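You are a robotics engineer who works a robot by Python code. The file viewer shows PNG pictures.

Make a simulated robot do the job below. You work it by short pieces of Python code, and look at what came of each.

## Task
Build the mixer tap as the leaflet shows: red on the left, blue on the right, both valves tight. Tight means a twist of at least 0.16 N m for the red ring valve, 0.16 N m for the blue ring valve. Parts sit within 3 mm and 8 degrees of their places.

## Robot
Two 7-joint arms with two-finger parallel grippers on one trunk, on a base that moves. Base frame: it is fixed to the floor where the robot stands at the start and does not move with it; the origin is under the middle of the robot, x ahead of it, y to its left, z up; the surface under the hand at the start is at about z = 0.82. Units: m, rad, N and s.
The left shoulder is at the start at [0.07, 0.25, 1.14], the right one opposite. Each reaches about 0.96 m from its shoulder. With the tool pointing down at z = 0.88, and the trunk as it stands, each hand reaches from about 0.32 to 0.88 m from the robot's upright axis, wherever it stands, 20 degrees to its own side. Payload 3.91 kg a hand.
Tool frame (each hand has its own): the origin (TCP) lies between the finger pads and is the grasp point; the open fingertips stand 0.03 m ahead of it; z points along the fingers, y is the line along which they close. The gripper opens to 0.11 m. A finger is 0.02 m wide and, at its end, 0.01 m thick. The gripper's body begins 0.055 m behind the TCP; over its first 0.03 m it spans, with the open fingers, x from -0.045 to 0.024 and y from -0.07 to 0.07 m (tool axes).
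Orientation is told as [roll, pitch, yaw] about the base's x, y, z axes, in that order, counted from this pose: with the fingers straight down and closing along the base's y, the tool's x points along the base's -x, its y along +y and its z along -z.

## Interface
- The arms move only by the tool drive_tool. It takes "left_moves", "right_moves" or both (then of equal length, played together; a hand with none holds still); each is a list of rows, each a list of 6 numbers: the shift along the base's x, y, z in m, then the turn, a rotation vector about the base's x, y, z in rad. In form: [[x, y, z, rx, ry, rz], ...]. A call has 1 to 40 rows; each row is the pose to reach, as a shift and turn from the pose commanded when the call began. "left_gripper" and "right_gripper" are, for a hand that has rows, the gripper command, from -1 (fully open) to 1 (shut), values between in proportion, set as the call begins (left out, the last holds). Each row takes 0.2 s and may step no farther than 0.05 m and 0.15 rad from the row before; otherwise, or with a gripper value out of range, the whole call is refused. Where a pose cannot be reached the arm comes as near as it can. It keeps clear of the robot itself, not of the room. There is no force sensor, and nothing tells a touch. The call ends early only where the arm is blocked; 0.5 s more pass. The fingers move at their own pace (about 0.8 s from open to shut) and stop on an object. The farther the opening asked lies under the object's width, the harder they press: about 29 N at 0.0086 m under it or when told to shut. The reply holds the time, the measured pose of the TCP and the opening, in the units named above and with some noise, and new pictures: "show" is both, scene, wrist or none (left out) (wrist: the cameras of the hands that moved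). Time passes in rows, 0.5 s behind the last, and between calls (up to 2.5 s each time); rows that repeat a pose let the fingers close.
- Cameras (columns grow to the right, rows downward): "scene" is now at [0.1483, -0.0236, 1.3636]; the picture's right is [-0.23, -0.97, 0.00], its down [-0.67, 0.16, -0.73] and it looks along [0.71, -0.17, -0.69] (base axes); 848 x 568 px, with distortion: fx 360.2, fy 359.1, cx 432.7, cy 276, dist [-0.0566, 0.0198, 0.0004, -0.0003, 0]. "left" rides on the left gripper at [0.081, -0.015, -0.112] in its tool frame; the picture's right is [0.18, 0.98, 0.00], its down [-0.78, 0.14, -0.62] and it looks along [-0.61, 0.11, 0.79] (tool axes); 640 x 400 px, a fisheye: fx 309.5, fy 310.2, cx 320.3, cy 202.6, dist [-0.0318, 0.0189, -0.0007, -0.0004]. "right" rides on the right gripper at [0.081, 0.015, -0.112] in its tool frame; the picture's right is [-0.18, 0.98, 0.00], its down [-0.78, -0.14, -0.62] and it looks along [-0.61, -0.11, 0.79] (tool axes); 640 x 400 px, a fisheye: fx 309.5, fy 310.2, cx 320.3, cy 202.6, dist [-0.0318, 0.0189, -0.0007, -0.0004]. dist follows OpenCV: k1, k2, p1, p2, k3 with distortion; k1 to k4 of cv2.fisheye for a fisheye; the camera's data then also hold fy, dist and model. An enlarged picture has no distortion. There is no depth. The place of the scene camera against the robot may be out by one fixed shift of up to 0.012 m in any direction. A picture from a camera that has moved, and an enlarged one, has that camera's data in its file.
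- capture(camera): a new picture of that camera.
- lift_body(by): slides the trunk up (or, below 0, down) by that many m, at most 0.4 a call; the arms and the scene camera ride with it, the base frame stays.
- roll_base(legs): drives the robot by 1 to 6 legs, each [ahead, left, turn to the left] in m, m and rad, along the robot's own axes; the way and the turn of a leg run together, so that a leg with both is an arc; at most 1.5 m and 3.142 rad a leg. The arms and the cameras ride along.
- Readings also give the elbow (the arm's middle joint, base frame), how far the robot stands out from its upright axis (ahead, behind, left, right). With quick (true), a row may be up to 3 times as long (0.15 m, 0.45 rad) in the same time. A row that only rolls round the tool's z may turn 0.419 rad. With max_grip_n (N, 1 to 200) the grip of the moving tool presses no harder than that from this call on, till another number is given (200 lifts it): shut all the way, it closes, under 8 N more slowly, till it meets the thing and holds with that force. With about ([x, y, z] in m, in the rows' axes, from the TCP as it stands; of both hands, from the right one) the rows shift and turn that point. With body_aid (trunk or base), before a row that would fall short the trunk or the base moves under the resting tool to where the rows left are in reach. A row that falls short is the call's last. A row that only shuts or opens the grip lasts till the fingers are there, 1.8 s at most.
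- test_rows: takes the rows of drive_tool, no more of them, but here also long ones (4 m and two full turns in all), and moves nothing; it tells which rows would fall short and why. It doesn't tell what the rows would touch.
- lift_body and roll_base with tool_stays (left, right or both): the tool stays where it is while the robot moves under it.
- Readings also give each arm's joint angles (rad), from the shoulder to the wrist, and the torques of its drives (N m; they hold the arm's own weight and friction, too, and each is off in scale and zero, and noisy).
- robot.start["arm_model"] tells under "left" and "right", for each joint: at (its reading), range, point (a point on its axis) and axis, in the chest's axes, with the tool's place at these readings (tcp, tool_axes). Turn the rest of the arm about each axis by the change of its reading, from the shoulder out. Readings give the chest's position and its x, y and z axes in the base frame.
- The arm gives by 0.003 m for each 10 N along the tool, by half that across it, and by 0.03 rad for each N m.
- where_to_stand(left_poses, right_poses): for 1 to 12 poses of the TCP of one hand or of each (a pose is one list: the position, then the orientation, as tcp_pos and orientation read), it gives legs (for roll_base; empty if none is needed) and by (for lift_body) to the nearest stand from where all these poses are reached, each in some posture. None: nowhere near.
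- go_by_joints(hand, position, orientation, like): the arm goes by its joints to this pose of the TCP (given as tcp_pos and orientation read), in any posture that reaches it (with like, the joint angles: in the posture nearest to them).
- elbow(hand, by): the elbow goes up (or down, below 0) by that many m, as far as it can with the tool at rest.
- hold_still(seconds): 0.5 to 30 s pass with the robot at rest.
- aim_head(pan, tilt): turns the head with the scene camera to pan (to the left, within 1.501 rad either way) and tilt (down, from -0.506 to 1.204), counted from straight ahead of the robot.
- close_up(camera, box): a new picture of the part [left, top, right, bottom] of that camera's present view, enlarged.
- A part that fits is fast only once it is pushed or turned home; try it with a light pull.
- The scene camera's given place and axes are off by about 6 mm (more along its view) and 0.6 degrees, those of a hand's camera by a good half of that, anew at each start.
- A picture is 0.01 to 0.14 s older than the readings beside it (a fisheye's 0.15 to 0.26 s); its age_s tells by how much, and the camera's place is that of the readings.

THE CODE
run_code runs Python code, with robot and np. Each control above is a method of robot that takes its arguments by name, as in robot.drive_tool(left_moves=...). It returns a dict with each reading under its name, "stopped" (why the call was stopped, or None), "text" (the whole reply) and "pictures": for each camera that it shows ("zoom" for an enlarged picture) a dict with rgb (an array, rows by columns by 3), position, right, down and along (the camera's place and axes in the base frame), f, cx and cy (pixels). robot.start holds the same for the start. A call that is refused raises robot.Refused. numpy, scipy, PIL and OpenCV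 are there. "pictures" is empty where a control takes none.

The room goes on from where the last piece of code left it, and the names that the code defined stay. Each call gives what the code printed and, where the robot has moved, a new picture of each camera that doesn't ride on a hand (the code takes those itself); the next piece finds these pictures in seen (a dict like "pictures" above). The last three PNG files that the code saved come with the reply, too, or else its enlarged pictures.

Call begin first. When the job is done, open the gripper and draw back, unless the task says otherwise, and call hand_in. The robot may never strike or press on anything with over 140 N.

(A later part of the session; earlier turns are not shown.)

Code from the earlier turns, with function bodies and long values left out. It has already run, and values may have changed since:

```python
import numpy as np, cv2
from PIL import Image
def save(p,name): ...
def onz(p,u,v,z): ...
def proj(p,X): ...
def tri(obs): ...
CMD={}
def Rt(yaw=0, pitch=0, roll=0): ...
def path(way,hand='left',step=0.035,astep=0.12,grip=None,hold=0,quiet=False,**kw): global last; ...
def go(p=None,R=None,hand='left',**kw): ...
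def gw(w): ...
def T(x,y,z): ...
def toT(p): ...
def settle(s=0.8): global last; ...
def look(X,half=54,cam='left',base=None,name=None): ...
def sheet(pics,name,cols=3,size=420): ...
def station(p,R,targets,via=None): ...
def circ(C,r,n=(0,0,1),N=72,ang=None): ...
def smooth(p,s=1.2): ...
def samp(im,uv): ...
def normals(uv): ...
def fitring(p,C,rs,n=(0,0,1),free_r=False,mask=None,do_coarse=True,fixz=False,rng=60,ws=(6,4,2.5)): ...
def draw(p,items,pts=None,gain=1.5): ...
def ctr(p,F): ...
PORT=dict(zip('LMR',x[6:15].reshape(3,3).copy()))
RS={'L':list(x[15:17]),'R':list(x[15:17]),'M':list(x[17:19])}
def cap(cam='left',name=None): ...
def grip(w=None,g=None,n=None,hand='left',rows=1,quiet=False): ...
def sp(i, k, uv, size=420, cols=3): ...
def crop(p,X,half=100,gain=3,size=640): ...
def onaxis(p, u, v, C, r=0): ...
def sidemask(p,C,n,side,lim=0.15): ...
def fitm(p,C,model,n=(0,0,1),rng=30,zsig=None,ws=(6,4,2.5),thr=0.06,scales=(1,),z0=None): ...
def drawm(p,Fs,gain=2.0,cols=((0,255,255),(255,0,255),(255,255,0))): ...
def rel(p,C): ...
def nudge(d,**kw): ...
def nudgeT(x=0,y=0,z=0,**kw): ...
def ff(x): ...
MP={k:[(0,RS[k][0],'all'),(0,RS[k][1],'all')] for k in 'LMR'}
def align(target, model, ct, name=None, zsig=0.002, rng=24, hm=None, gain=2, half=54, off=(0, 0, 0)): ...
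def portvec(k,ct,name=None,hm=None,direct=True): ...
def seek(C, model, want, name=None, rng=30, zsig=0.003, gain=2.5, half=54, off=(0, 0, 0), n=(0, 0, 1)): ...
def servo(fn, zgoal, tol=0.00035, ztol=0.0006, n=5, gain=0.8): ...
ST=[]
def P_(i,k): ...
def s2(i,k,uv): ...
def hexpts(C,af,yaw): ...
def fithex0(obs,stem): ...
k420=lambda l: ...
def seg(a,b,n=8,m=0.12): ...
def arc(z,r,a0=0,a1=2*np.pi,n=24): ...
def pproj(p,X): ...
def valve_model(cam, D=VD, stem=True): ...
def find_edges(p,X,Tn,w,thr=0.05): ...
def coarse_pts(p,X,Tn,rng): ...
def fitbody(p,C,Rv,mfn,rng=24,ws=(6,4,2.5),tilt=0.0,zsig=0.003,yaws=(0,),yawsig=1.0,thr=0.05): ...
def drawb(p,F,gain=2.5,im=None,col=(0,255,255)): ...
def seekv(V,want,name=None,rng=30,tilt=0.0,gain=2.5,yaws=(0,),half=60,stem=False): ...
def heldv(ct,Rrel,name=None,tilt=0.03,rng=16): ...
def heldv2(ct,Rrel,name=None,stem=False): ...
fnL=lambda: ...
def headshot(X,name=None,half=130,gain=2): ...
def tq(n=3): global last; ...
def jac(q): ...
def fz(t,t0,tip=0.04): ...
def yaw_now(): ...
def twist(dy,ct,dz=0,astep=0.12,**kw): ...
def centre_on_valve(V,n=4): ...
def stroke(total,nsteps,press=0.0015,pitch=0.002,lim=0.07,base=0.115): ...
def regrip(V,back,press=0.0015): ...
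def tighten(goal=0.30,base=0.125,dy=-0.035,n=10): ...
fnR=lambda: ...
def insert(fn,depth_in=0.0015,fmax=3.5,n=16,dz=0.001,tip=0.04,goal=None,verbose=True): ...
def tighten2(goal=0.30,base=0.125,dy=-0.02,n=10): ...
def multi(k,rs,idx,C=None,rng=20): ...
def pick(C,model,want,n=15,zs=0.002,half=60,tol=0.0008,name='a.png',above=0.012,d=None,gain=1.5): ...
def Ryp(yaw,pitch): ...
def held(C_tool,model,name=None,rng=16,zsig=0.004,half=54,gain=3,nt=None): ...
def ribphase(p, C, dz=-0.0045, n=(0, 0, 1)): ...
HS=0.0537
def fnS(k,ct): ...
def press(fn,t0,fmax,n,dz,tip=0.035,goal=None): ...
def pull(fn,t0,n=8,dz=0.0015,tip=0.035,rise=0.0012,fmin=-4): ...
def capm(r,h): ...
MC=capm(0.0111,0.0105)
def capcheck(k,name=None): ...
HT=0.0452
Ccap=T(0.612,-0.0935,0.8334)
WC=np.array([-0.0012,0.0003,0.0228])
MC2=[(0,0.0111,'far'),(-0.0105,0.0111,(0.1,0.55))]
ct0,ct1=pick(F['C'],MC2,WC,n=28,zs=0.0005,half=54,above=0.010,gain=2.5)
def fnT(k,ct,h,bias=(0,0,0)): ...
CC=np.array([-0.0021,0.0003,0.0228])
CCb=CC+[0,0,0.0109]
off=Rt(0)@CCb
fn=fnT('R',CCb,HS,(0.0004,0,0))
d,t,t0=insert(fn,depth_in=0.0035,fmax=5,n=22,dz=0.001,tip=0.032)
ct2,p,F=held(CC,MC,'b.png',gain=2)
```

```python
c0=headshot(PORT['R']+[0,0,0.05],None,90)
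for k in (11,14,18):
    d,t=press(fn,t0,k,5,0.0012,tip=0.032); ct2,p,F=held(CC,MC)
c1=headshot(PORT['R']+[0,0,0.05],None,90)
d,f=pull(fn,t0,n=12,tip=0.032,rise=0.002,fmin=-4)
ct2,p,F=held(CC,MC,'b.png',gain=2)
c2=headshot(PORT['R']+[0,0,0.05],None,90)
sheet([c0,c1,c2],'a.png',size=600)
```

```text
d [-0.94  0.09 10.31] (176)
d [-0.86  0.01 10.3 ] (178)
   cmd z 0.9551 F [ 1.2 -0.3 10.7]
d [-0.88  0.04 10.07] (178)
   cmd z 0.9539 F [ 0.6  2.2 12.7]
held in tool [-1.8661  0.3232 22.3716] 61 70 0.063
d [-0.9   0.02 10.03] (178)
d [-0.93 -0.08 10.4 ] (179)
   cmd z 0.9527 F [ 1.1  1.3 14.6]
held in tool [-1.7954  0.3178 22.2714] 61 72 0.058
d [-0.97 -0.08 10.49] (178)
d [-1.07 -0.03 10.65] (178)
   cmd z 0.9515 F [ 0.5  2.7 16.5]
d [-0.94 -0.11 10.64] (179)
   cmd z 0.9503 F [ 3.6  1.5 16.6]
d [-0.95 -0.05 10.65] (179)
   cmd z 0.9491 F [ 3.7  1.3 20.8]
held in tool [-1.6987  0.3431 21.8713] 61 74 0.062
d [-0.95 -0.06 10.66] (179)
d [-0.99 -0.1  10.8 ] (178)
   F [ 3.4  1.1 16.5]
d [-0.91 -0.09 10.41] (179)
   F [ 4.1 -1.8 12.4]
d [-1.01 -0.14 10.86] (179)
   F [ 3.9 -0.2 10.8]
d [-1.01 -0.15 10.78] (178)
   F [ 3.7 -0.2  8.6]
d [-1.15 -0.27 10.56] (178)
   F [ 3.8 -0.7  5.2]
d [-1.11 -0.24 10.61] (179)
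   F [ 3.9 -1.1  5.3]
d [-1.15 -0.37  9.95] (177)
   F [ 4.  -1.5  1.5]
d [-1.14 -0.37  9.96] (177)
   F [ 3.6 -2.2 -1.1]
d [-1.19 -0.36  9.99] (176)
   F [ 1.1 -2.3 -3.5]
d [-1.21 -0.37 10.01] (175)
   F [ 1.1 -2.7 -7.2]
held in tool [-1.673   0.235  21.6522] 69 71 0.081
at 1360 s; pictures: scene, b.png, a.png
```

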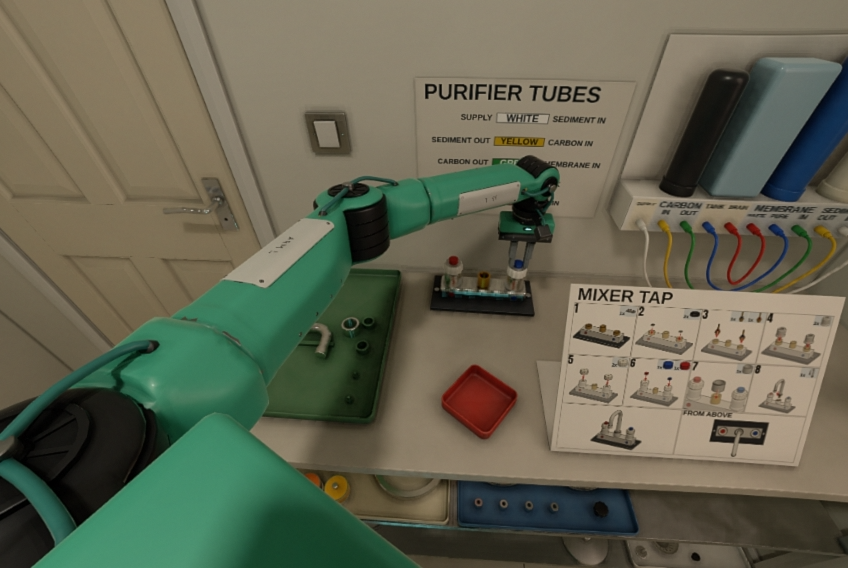

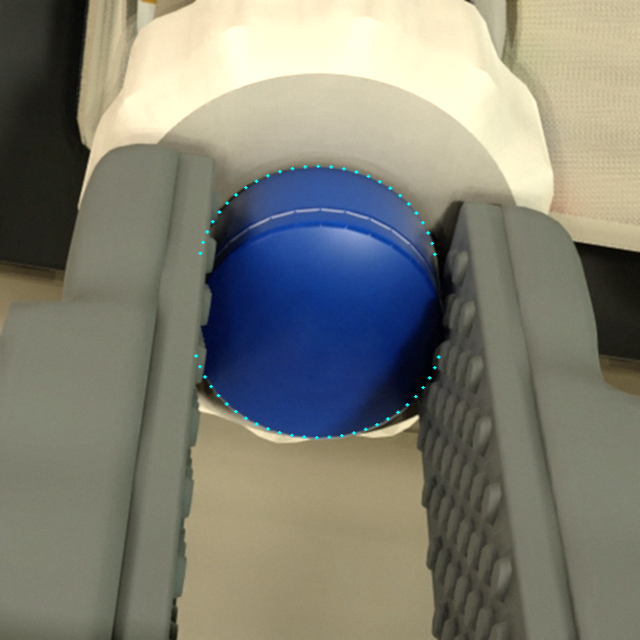

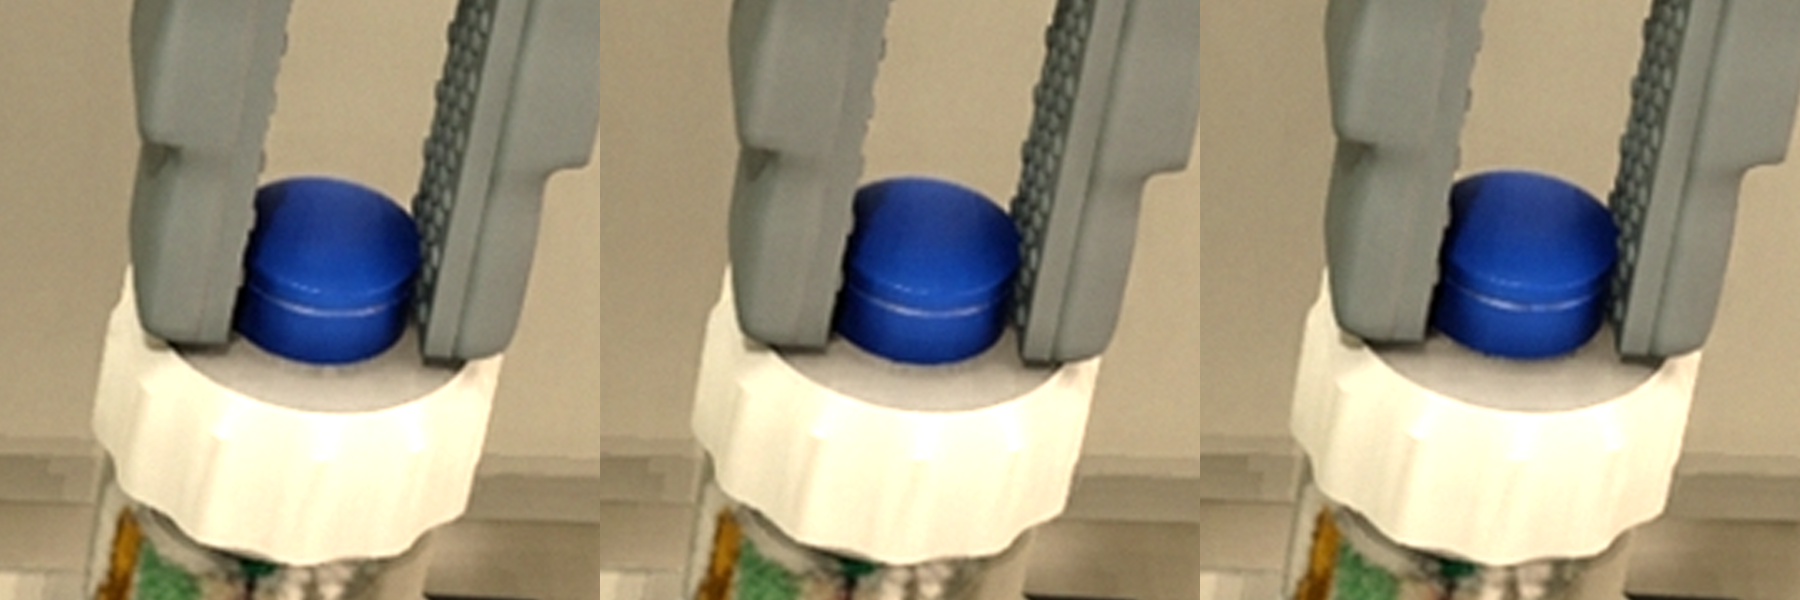

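```python
nudge([0,0,-0.003],quiet=True); t=tq(2); print(fz(t,t0,0.032))
grip(0.040); settle(); nudge([0,0,0.035],step=0.01); settle()
im=capcheck('R','c.png')
Ccol=T(0.7312,-0.0191,0.8468)
path([(T(0.80,-0.36,1.01),None),(T(0.74,-0.06,0.99),Rt(0.0))],grip=-1)
ST1=ST; ST=[]
SP={'col':Ccol,'tip':T(0.555,0.150,0.84),'flange':T(0.58,0.15,0.84),'riser':T(0.65,0.15,0.84),'bend':T(0.71,0.125,0.84),'top':T(0.725,0.075,0.84),'noz':T(0.675,0.03,0.84)}
station(T(0.70,0.03,1.02),Rt(0.0),SP)
station(T(0.64,0.10,1.02),Rt(0.0),SP)
save(ST[1]['base'],'a.png')
sheet([ST[i]['pics'][k] for i in (0,1) for k in SP if k!='top'],'b.png',cols=6,size=320)
```

```text
[ 1.2 -2.1 -1.2]
left t=1361.6 pos=[ 0.7937 -0.535   0.9616] err_mm=[-0.2  0.7  0.5] rerr=[ 0.001 -0.002 -0.002] w=0.0397 q=[1.417, 0.377, -1.478, 0.88, -1.707, 1.503, -2.19] tq=[41.3, -0.32, 6.21, 0.06, -0.12, 0.19, 0.11] chest_z=1.2376 
left t=1363.6 pos=[ 0.7932 -0.5367  0.9964] err_mm=[-0.7 -1.   0.3] rerr=[ 0.001 -0.002 -0.002] w=0.0397 q=[1.461, 0.386, -1.468, 0.901, -1.691, 1.552, -2.18] tq=[41.7, -0.66, 6.62, 0.07, -0.05, 0.22, 0.14] chest_z=1.2376 
handle [ 0.8777 -0.3906  0.9262] 42 cap-handle [ 0.51  0.02 10.81] 78 height on axis 11.88
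left t=1367.4 pos=[ 0.7157 -0.1887  0.9875] err_mm=[-2.8 -1.7 -2.5] rerr=[-0.     0.004 -0.003] w=0.1097 q=[1.319, 1.311, -1.426, 1.868, -1.66, 1.496, -2.136] tq=[20.94, 4.63, 7.92, -0.04, -0.22, 0.21, 0.19] chest_z=1.2377 
left t=1368.6 pos=[ 0.6916 -0.0911  1.0186] err_mm=[-3.   0.4 -1.4] rerr=[-0.     0.004 -0.003] w=0.1097 q=[1.314, 1.567, -1.384, 1.986, -1.599, 1.506, -2.271] tq=[12.66, 5.21, 7.73, -0.76, -0.17, 0.21, 0.21] chest_z=1.2359 
left t=1370.7 pos=[ 0.6472 -0.0107  1.0227] err_mm=[-0.5  1.5  2.7] rerr=[-0.002  0.003 -0.004] w=0.1097 q=[1.302, 1.815, -1.393, 2.1, -1.557, 1.464, -2.402] tq=[5.25, 6.34, 7.57, -1.38, -0.15, 0.22, 0.09] chest_z=1.2287
at 1372 s; pictures: scene, c.png, a.png, b.png
```

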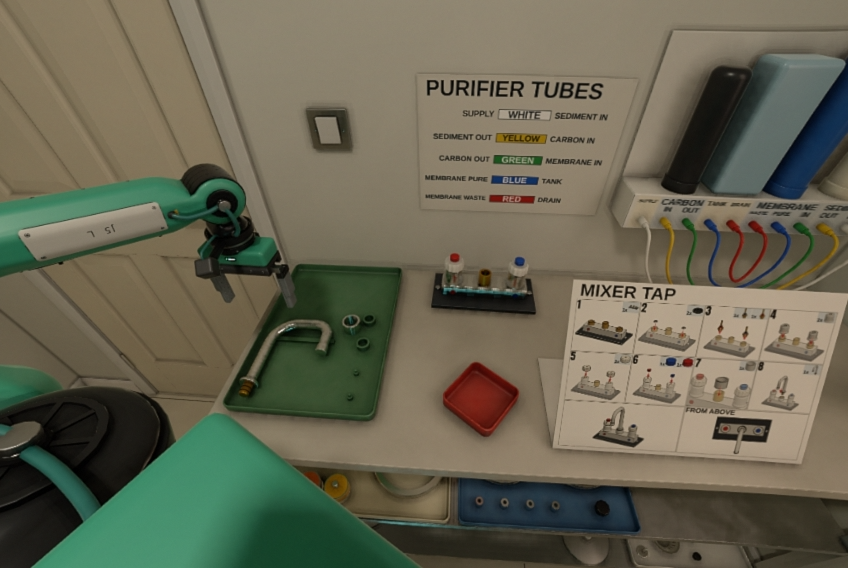

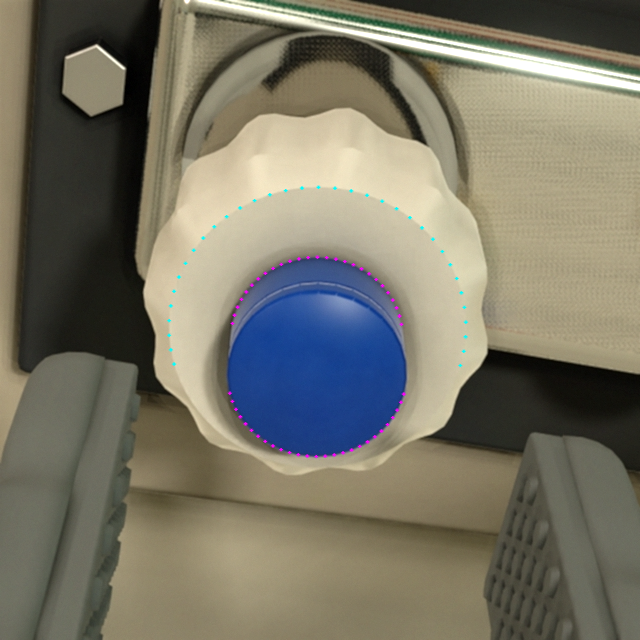

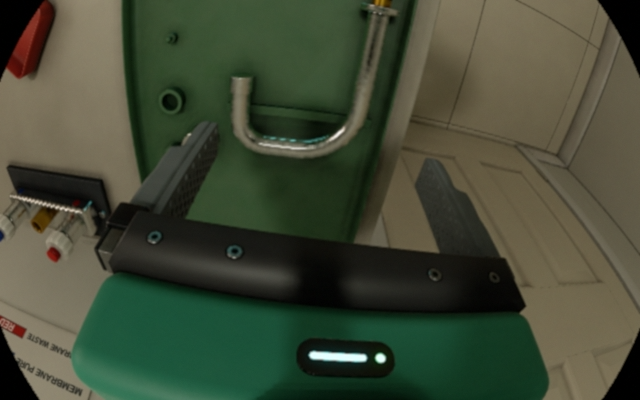

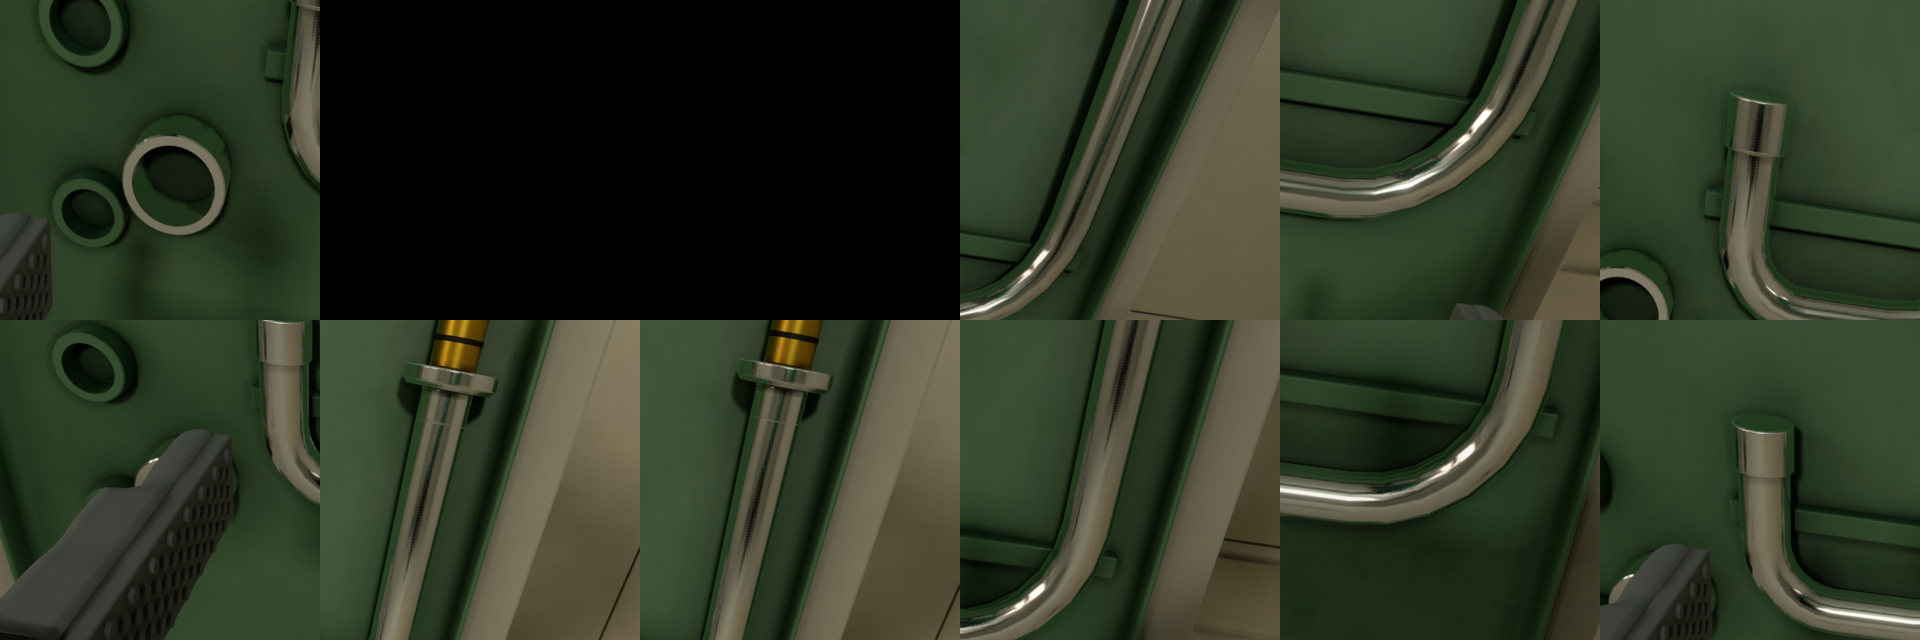

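```python
out=[]
for p in (ST[0]['pics']['col'],ST1[1]['pics']['collar'],ST1[2]['pics']['collar']):
    F=fitring(p,Ccol,[0.0195,0.0158],free_r=True,rng=20); out.append((p,F))
X,res=tri([ctr(p,F) for p,F in out]); print(toT(X),res,[F['inl'] for p,F in out])
print([np.array(F['rs'])*np.linalg.norm(X-p['position'])/np.linalg.norm(F['C']-p['position'])*1000 for p,F in out])
print([np.array(F['rs'])*(0.8468-p['position'][2])/(F['C'][2]-p['position'][2])*1000 for p,F in out])
ims=[draw(crop(p,X,170,1),[(F['C'],r) for r in F['rs']]) for p,F in out]
Ccol=X
path([(T(0.72,0.0,0.98),Rt(1.57)),(Ccol+[0,0,0.06],None)],grip=gw(0.052)); settle()
p=look(Ccol,half=60); F=fitring(p,Ccol,[0.0195,0.0158],free_r=True,rng=30); print(toT(F['C']),F['rs'],F['inl'])
ims.append(draw(p,[(F['C'],r) for r in F['rs']]))
sheet(ims,'a.png',cols=2,size=600)
```

```text
[ 0.7323 -0.0187  0.8507] [0.0013, 0.0006, 0.0013] [142, 157, 135]
[array([19.0138, 15.4773]), array([18.971 , 15.5145]), array([19.6475, 15.5469])]
[array([19.3018, 15.7117]), array([19.2791, 15.7664]), array([19.9266, 15.7677])]
left t=1376.0 pos=[ 0.7182 -0.1431  0.9097] err_mm=[ 0.1  1.9 -1. ] rerr=[ 0.002 -0.001 -0.001] w=0.0518 q=[1.159, 1.372, -1.443, 1.841, -1.73, 1.326, -0.635] tq=[18.76, 8.38, 8.07, 0.21, -0.21, 0.17, 0.15] chest_z=1.2296 
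[ 0.7319 -0.0162  0.8449] [0.0195, np.float64(0.016046550840502462)] 138
at 1377 s; pictures: scene, a.png
```

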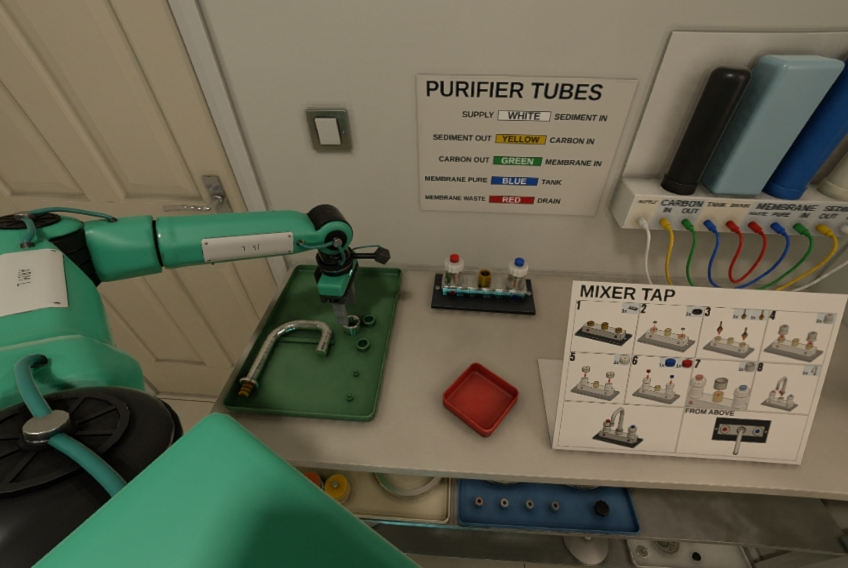

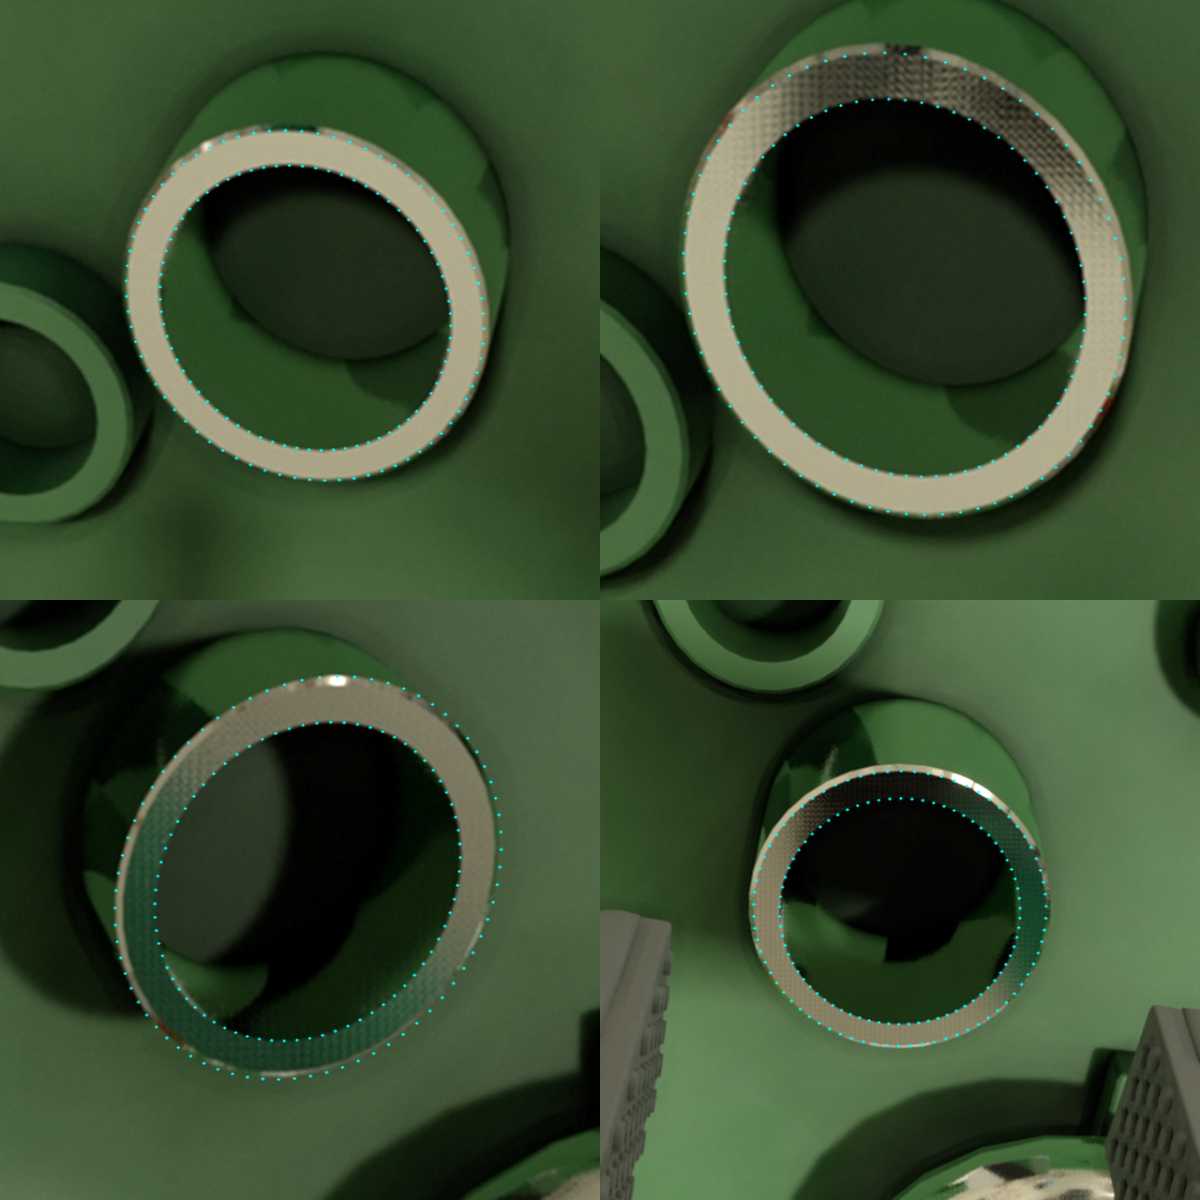

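```python
pics=[o[0] for o in out]+[p]
for q in pics:
    F=fitm(q,Ccol,[(0,0.0156,'all')],rng=26,zsig=0.02); C=F['C']; best=[]
    for h in np.arange(0.021,0.031,0.00025):
        uv=proj(q,circ(C-[0,0,h],0.0156,N=120)); m=sidemask(q,C,(0,0,1),(-1,-0.75)); ok=np.array([m(2*np.pi*j/120) for j in range(120)]); nn=normals(uv)
        im=smooth(q); g=np.linalg.norm(samp(im,uv+nn)-samp(im,uv-nn),axis=1)[ok]; best.append((g.mean(),h))
    h=max(best)[1]; o=q['position']; s=(o[2]-0.8225)/(o[2]-(C[2]-h))
    print(toT(C),F['inl'],'h',h,'scale',s,'-> r',0.0156*s,'h',h*s)
```

```text
[ 0.7343 -0.0183  0.8488] 90 h 0.024750000000000005 scale 1.0051555098268412 -> r 0.015680425953298723 h 0.024877598868214324
[ 0.7323 -0.0184  0.8494] 90 h 0.025000000000000005 scale 1.007302293769899 -> r 0.015713915782810423 h 0.02518255734424748
[ 0.7315 -0.0195  0.8497] 86 h 0.02125 scale 1.0207488311962847 -> r 0.01592368176666204 h 0.02169091266292105
[ 0.7323 -0.0185  0.8499] 81 h 0.026750000000000006 scale 1.0032417126761934 -> r 0.015650570717748617 h 0.02683671581408818
at 1377 s; pictures: none, as the robot has not moved
```

```python
MCol=[(0,0.01568,'all')]; Ccol=T(0.7323,-0.0183,0.8485); WCol=np.array([-0.001,0.0003,0.017])
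ct0,ct1=pick(Ccol,MCol,WCol,n=20,zs=0.001,half=60,above=0.016,gain=2.5)
nudge([0,0,0.03],step=0.008); 
path([(CMD['left'][0]+[0,0,0.05],Rt(1.0)),(T(0.76,-0.2,1.0),Rt(0)),(T(0.80,-0.3153,1.0),None)]); settle()
ct2,p,F=held(ct1,MCol,'b.png',gain=1.6,half=60)
```

```text
part T [ 0.7322 -0.0181  0.849 ] inl 81 84 0.037 in tool [ 1.26  0.03 59.86]
part T [ 0.7327 -0.0191  0.8498] inl 81 83 0.042 in tool [-0.55  1.69 33.31]
part T [ 0.7311 -0.0187  0.8503] inl 82 85 0.04 in tool [-2.12  1.32 17.01]
part T [ 0.732  -0.0192  0.85  ] inl 83 85 0.05 in tool [-1.13  0.28 16.81]
left t=1381.5 pos=[ 0.7161 -0.1451  0.866 ] err_mm=[-0.6  1.7 -1.5] rerr=[ 0.002 -0.001 -0.001] w=0.0518 q=[1.096, 1.333, -1.47, 1.798, -1.772, 1.244, -0.628] tq=[18.76, 9.68, 7.62, 0.57, -0.19, 0.08, 0.13] chest_z=1.2296 
width 0.0371
held in tool [-1.2331  0.2773 16.955 ] 83 84 0.049
left t=1385.2 pos=[ 0.7171 -0.1448  0.8973] err_mm=[ 0.4  2.  -0.2] rerr=[ 0.002  0.002 -0.002] w=0.0371 q=[1.129, 1.358, -1.436, 1.829, -1.742, 1.309, -0.632] tq=[18.8, 9.14, 7.97, 0.5, -0.13, 0.14, 0.09] chest_z=1.2296 
left t=1389.7 pos=[ 0.7321 -0.4513  1.0036] err_mm=[-1.3 -2.4  3.6] rerr=[ 0.001 -0.    -0.   ] w=0.0371 q=[1.422, 0.672, -1.426, 1.422, -1.696, 1.602, -1.951] tq=[35.05, 0.77, 8.15, 0.34, -0.13, 0.2, 0.18] chest_z=1.2314 
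held in tool [-1.117   0.2523 16.7435] 78 80 0.048
at 1391 s; pictures: scene, a.png, b.png
```

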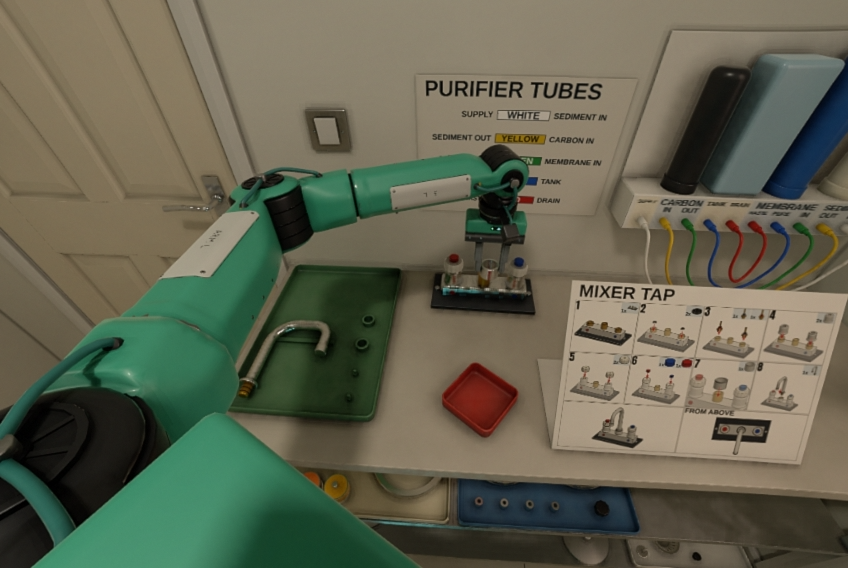

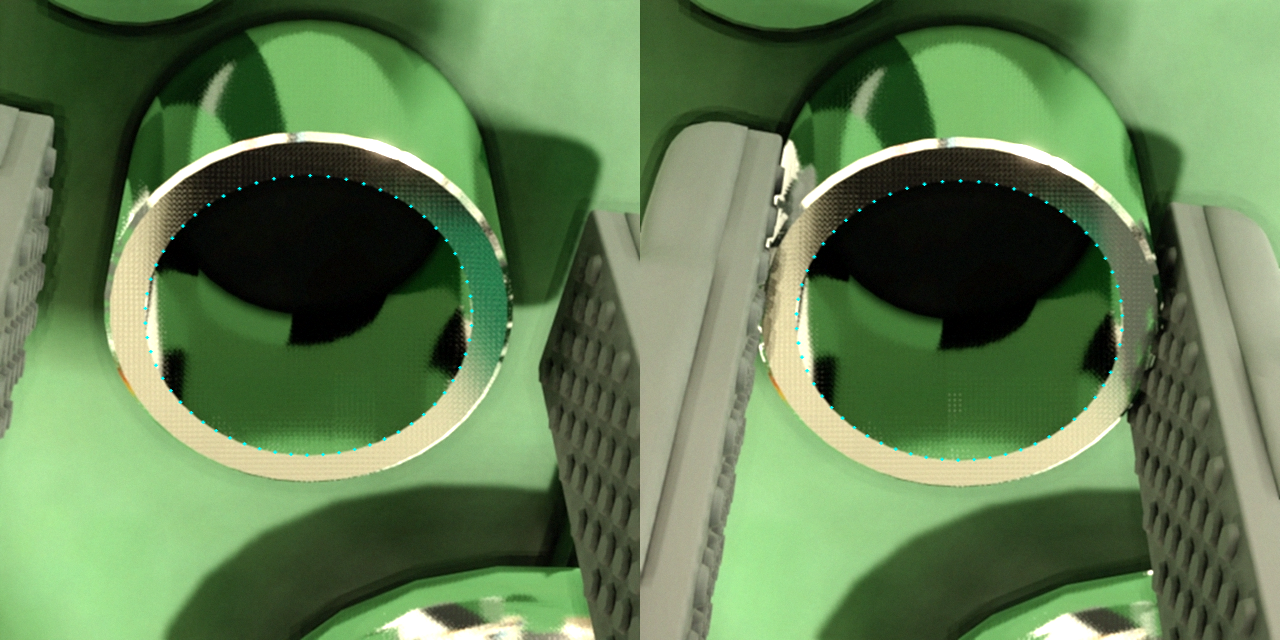

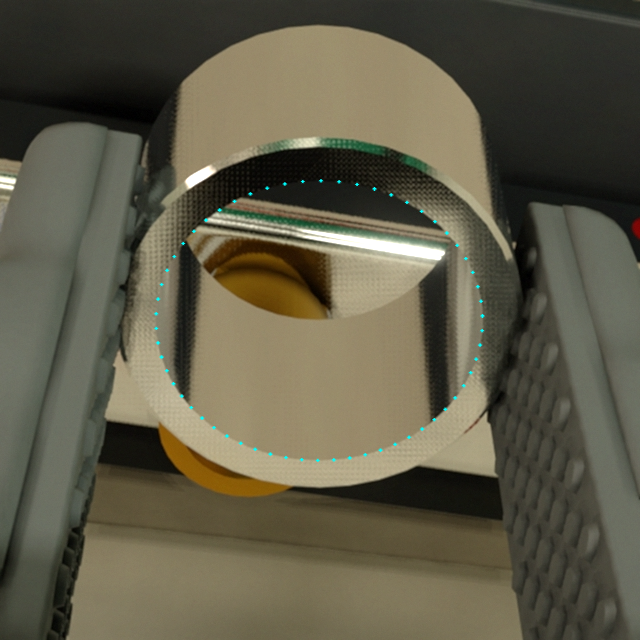

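```python
n_=CMD['left'][1]@(CMD['left'][1].T@np.array([0,0,1.]))
for h in (0.025,0.026,0.027,0.028):
    G=fitm(p,F['C'],[(0,0.01568,'all'),(-h,0.01568,(-1,-0.7))],rng=0,ws=(4,2.5),zsig=0.004); print(h,rel(p,G['C'])*1000,G['inl'],round(G['rms'],3))
MHT=[(0,0.01917,(-0.35,1)),(0.0116-0.0004,0.0111,(-1,-0.2))]
def handles(b,show=None,base=None):
    out=[];ims=[]
    for k in 'LR':
        C=(PORT[k]+[0,0,HT]) if base is None else base[k]
        q=look(C+[0,0,0.004],base=b,half=54); G=fitm(q,C,MHT,rng=20,zsig=0.003); out.append(G); ims.append(drawm(q,[G],1.3))
    if show: sheet(ims,show,cols=2,size=640)
    return out
OFFS=[]
for z in (1.02,1.0):
    go(T(0.877,-0.3153,z)); settle(); b=cap()
    pm=look(PORT['M'],base=b); FM=fitm(pm,PORT['M'],MP['M'],rng=26,zsig=0.003)
    H=handles(b,'a.png'); mid=(H[0]['C']+H[1]['C'])/2; OFFS.append(FM['C']-mid)
    print('M',toT(FM['C']),FM['inl'],'handles',[(toT(h['C']),h['inl'],h['tot']) for h in H],'off',toT(OFFS[-1])*1000)
Image.fromarray(drawm(pm,[FM],1.5)).save('b.png')
```

```text
0.025 [-1.1409  0.2604 16.7876] 78 0.052
0.026 [-1.139   0.2601 16.7841] 78 0.052
0.027 [-1.0866  0.2553 16.7442] 84 0.069
0.028 [-1.1941  0.2721 16.8341] 76 0.05
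left t=1391.6 pos=[ 0.8074 -0.4616  1.0193] err_mm=[-1.9  0.6 -0.7] rerr=[ 0.001 -0.    -0.   ] w=0.0371 q=[1.47, 0.574, -1.421, 1.098, -1.693, 1.614, -2.175] tq=[39.51, 0.96, 7.16, 0.41, -0.25, 0.07, 0.18] chest_z=1.2314 
M [ 0.8763 -0.3149  0.8938] 169 handles [(array([ 0.8767, -0.2386,  0.9258]), 60, 80), (array([ 0.8766, -0.3902,  0.9274]), 84, 86)] off [ -0.3661  -0.5364 -32.776 ]
left t=1393.1 pos=[ 0.8066 -0.4627  0.9994] err_mm=[-2.7 -0.5 -0.6] rerr=[ 0.001 -0.    -0.   ] w=0.0371 q=[1.443, 0.571, -1.428, 1.091, -1.703, 1.585, -2.176] tq=[39.22, 1.04, 7.48, 0.52, -0.18, 0.08, 0.15] chest_z=1.2315 
M [ 0.8771 -0.3145  0.8946] 134 handles [(array([ 0.8775, -0.2382,  0.9271]), 59, 76), (array([ 0.8772, -0.3897,  0.9286]), 79, 82)] off [ -0.2775  -0.5551 -33.2132]
at 1394 s; pictures: scene, a.png, b.png
```

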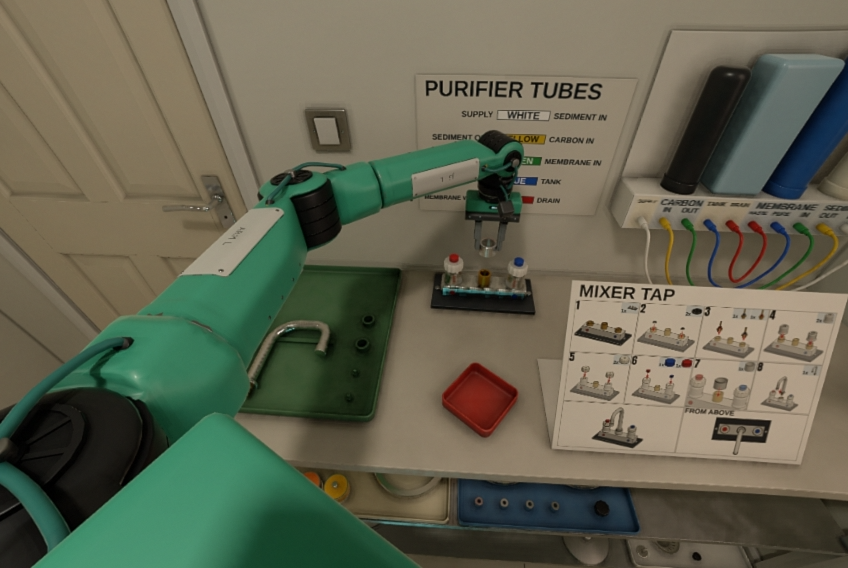

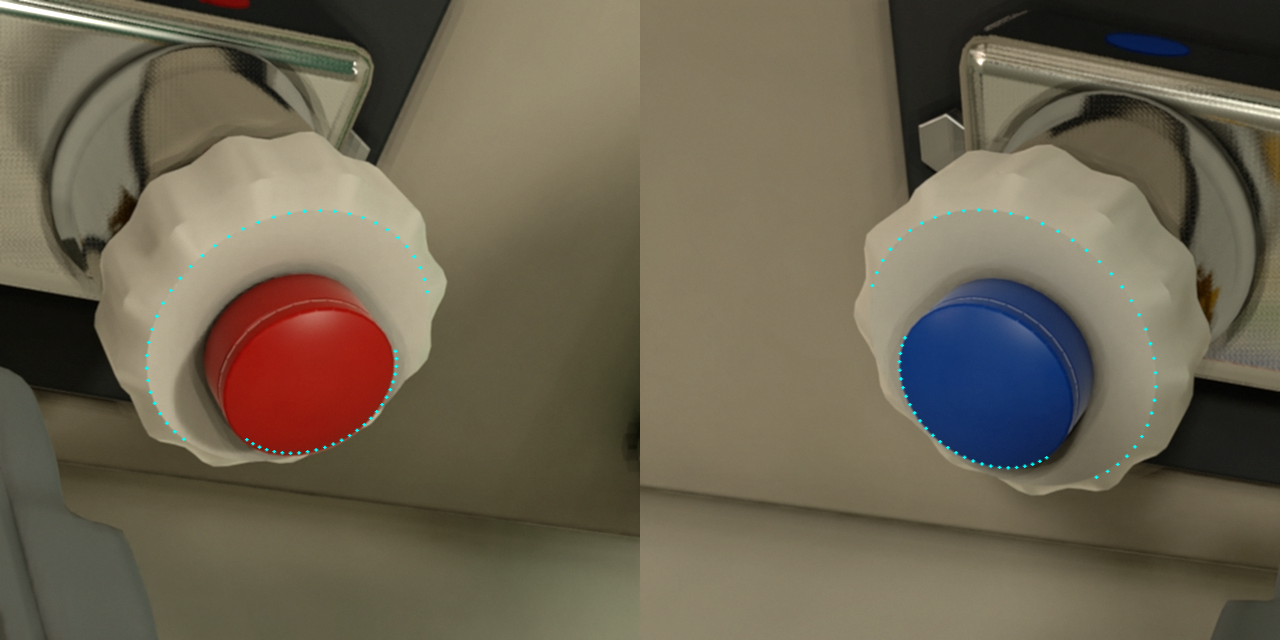

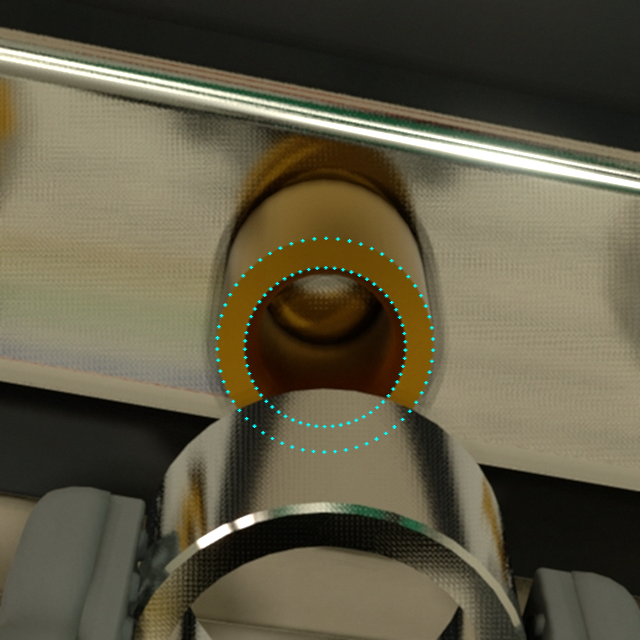

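```python
OFFM=np.mean(OFFS,0)
def fnM(ct,name=None,hm=None):
    def f():
        b=cap(); H=handles(b); o=np.array(b['position'])
        # use the two bearings and the known spacing for the depth
        u=[(h['C']-o)/(o[2]-h['C'][2]) for h in H]; s=0.1508/np.linalg.norm(u[0]-u[1]); mid=o+s*(u[0]+u[1])/2
        mid0=(H[0]['C']+H[1]['C'])/2; C=mid0+OFFM
        d=CMD['left'][1]@(rel(b,C)-ct)
        print(f"d {np.round(toT(d)*1000,2)} ({H[0]['inl']},{H[1]['inl']}) alt {np.round(toT(mid-mid0)*1000,2)}")
        f.C=C; f.b=b
        return d
    return f
CK=np.array([-0.0011,0.00026,0.0168]); CKb=CK+[0,0,0.027]
fn=fnM(CKb); d=fn()
nudge(d*[1,1,0]+[0,0,d[2]+0.012],step=0.012); settle()
d=servo(fn,0.003,n=5,gain=0.5,tol=0.0006,ztol=0.001)
q=look(fn.C+[0,0,0.008],base=fn.b,half=60); Image.fromarray(drawm(q,[dict(C=fn.C,model=MP['M'])],1.6)).save('b.png')
c=headshot(PORT['M']+[0,0,0.005],'a.png',90)
```

```text
d [ -1.29   0.   -61.31] (60,81) alt [-0.29 -0.35  0.69]
left t=1395.7 pos=[ 0.8078 -0.4614  0.9503] err_mm=[-0.2  0.5 -0.4] rerr=[ 0.001 -0.    -0.   ] w=0.0371 q=[1.382, 0.562, -1.443, 1.068, -1.726, 1.515, -2.189] tq=[39.34, 1.21, 7.15, 0.25, -0.13, 0.15, 0.15] chest_z=1.2314 
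d [ -1.46  -1.31 -12.34] (64,84) alt [-0.06 -0.14  0.11]
d [-0.48 -0.01 -2.78] (65,86) alt [ 0.04 -0.03 -0.07]
left t=1398.1 pos=[ 0.8072 -0.4626  0.9428] err_mm=[ 0.  -0.1  1.4] rerr=[ 0.001 -0.    -0.   ] w=0.0371 q=[1.37, 0.557, -1.447, 1.063, -1.73, 1.501, -2.189] tq=[38.86, 1.53, 7.07, 0.51, -0.16, 0.13, 0.16] chest_z=1.2315
at 1398 s; pictures: scene, b.png, a.png
```

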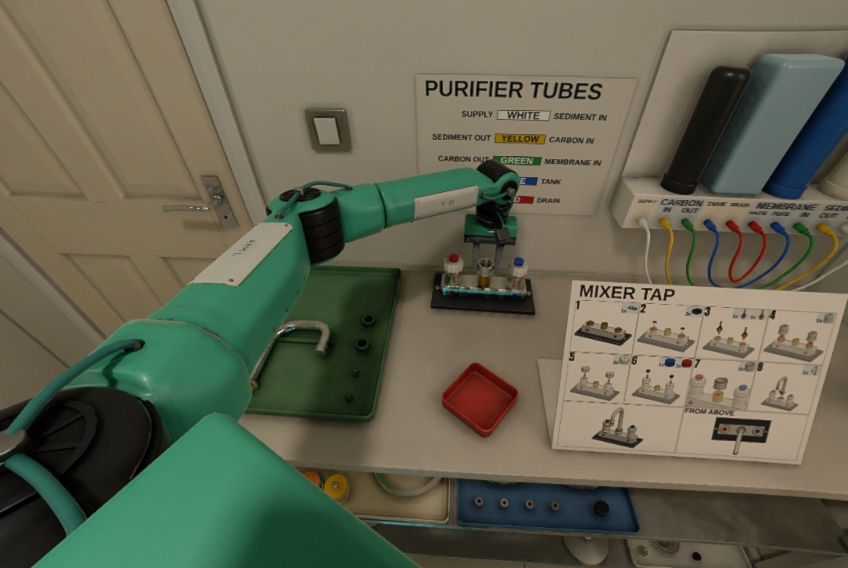

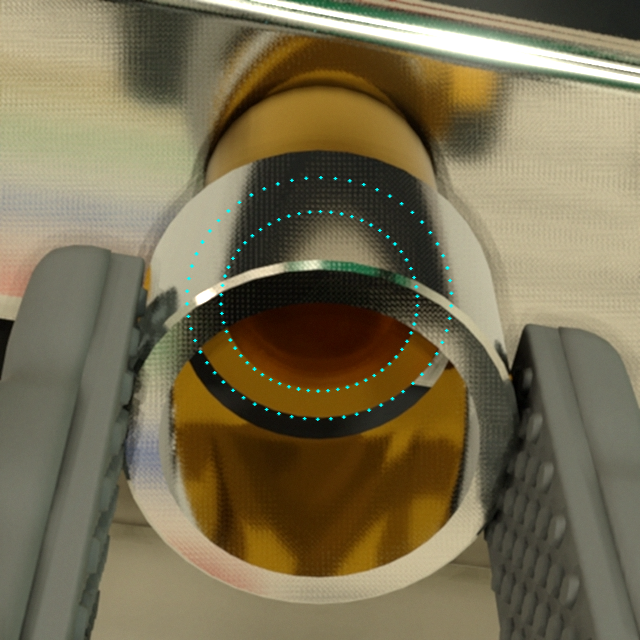

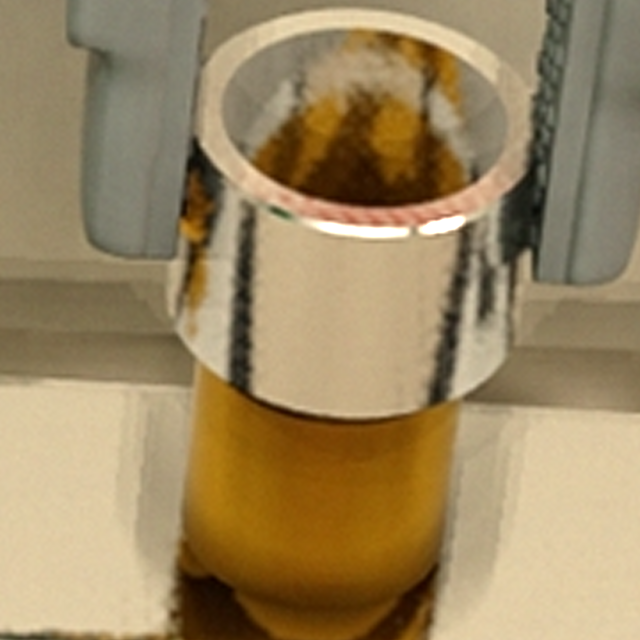

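```python
d,t,t0=insert(fn,depth_in=0.0025,fmax=5,n=14,dz=0.0013,tip=0.04,goal=0.005)
if d[2]>0.004: d,t=press(fn,t0,8,18,0.002,tip=0.04)
c=headshot(PORT['M']+[0,0,-0.01],'a.png',90)
ct2,p,F=held(CK,MCol,'b.png',gain=1.6,half=60)
```

```text
d [-0.51 -0.06 -2.87] (65,86) alt [ 0.04 -0.03 -0.06]
d [-0.35 -0.19 -1.27] (68,85) alt [ 0.04 -0.12 -0.06]
   cmd z 0.9401 F [-0.1 -0.1  0.2]
d [-0.09 -0.58 -0.02] (66,84) alt [-0.   -0.09  0.01]
   cmd z 0.9388 F [ 0.  -0.1  0.1]
d [0.06 0.24 1.38] (62,86) alt [ 0.01 -0.12 -0.02]
   cmd z 0.9375 F [-0.  -0.   0.1]
d [0.01 0.09 2.2 ] (62,84) alt [ 0.09 -0.05 -0.14]
   cmd z 0.9362 F [ 0.  -0.2  1.2]
d [0.04 0.1  2.15] (66,85) alt [ 0.07 -0.09 -0.11]
   cmd z 0.9349 F [ 0.6 -0.3  3. ]
d [0.02 0.06 2.24] (64,85) alt [ 0.11 -0.03 -0.17]
   cmd z 0.9349 F [ 0.5 -0.3  3. ]
d [0.04 0.07 2.23] (67,86) alt [ 0.1  -0.05 -0.15]
   cmd z 0.9349 F [ 0.6 -0.4  2.9]
d [0.04 0.03 2.25] (66,87) alt [ 0.13 -0.02 -0.19]
   cmd z 0.9349 F [ 0.6 -0.3  2.9]
d [0.05 0.03 2.24] (67,85) alt [ 0.12 -0.03 -0.17]
   cmd z 0.9349 F [ 0.6 -0.2  2.8]
d [0.07 0.04 2.23] (69,85) alt [ 0.1  -0.04 -0.16]
   cmd z 0.9349 F [ 0.6 -0.2  3. ]
d [0.05 0.04 2.25] (64,86) alt [ 0.1  -0.04 -0.15]
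   cmd z 0.9349 F [ 0.6 -0.3  2.8]
d [0.07 0.02 2.25] (66,85) alt [ 0.11 -0.03 -0.16]
   cmd z 0.9349 F [ 0.4 -0.2  2.9]
d [0.07 0.01 2.25] (66,86) alt [ 0.11 -0.02 -0.17]
   cmd z 0.9349 F [ 0.4 -0.2  3. ]
d [0.08 0.03 2.24] (64,85) alt [ 0.09 -0.04 -0.14]
   cmd z 0.9349 F [ 0.4 -0.2  3. ]
held in tool [-1.2248  0.2662 16.9433] 86 86 0.044
at 1418 s; pictures: scene, a.png, b.png
```

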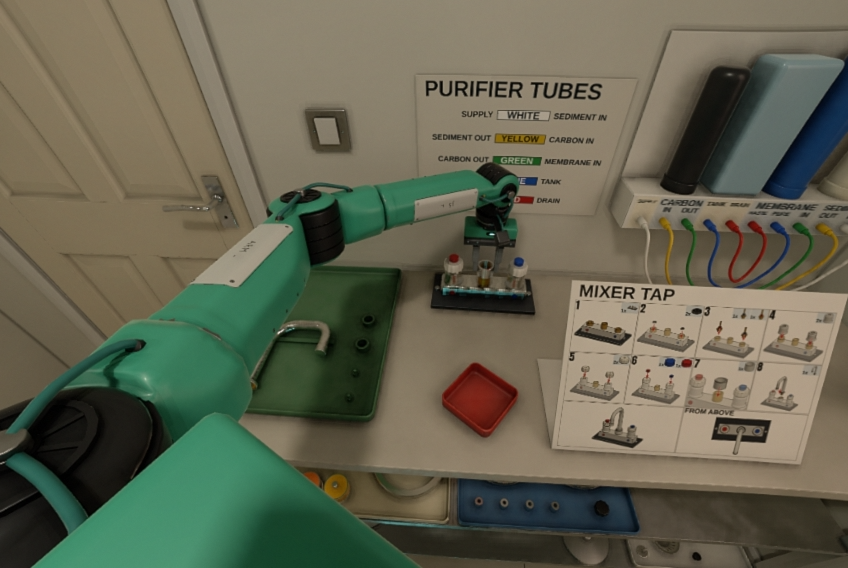

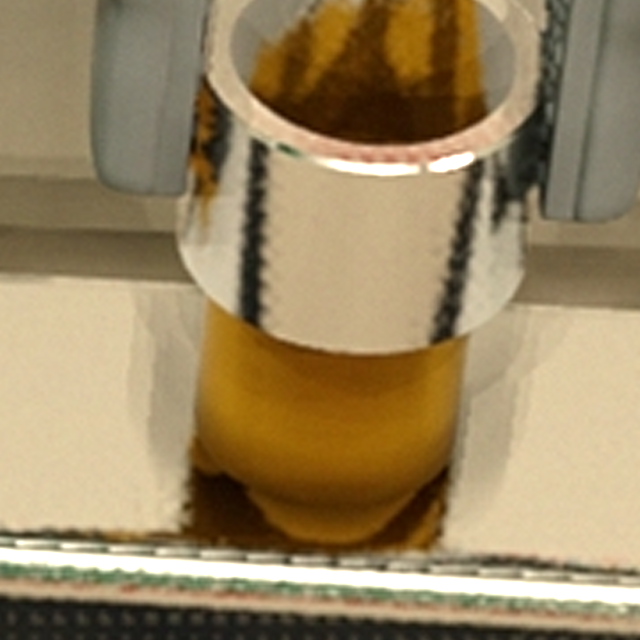

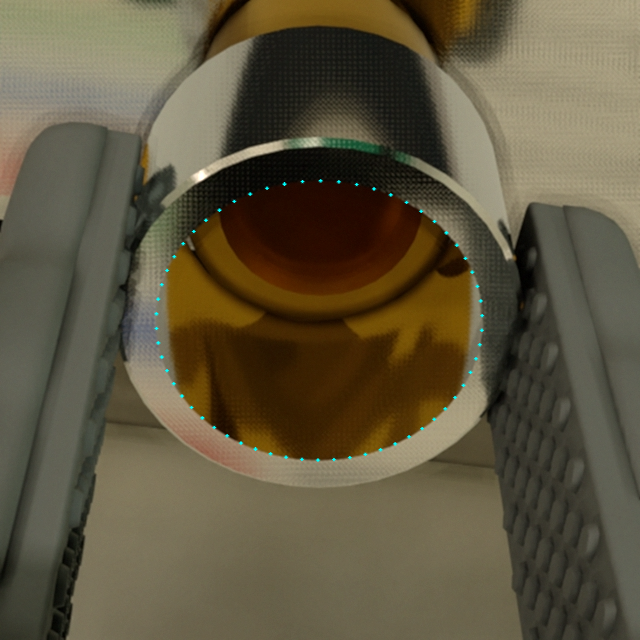

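```python
C=fn.C; G=fitm(p,C,[(0,RS['M'][0],(-1,-0.62)),(0,RS['M'][1],(-1,-0.45))],rng=0,ws=(6,4,2.5),zsig=0.0002); print('direct',toT(CMD['left'][1]@(rel(p,G['C'])-CKb))*1000,G['inl'],G['tot'])
Image.fromarray(drawm(p,[G,dict(C=F['C'],model=[(-0.027,0.01568,'far'),(-0.026,0.01568,'far')])],2)).save('b.png')
P0=CMD['left'][0].copy()
for dx,dy in ((-0.0008,0),(0,-0.0008),(0.0008,0),(0,0.0008),(-0.0014,0),(0,-0.0014),(0.0014,0),(0,0.0014)):
    go(P0+T(dx,dy,0),quiet=True); t=tq(2); d=fn(); f=fz(t,t0); print((dx,dy),f)
    if d[2]>0.003 or f[2]<1.2: break
```

```text
direct [-0.1907  0.1129  2.235 ] 49 56
d [0.64 0.05 2.23] (66,83) alt [ 0.07 -0.12 -0.1 ]
(-0.0008, 0) [ 1.5 -0.   4.9]
d [0.66 0.25 2.22] (66,85) alt [ 0.09 -0.03 -0.13]
(0, -0.0008) [0.3 1.5 5.1]
d [0.02 0.64 2.26] (65,86) alt [ 0.11 -0.02 -0.17]
(0.0008, 0) [-1.2 -0.1  5.1]
d [ 0.26 -0.07  2.28] (66,84) alt [ 0.08  0.07 -0.12]
(0, 0.0008) [ 0.6 -1.1  4.7]
d [1.1  0.03 2.22] (65,88) alt [ 0.06 -0.06 -0.09]
(-0.0014, 0) [ 2.3 -0.1  4.9]
d [1.09 1.23 2.16] (66,87) alt [ 0.05 -0.07 -0.07]
(0, -0.0014) [0.1 1.5 5.1]
d [-0.34  0.46  2.04] (64,83) alt [-0.03 -0.13  0.05]
(0.0014, 0) [-0.4 -0.8  3. ]
d [-0.18 -0.42  2.15] (69,83) alt [-0.   -0.03  0.  ]
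(0, 0.0014) [ 0.4 -0.9  3. ]
at 1430 s; pictures: scene, b.png
```

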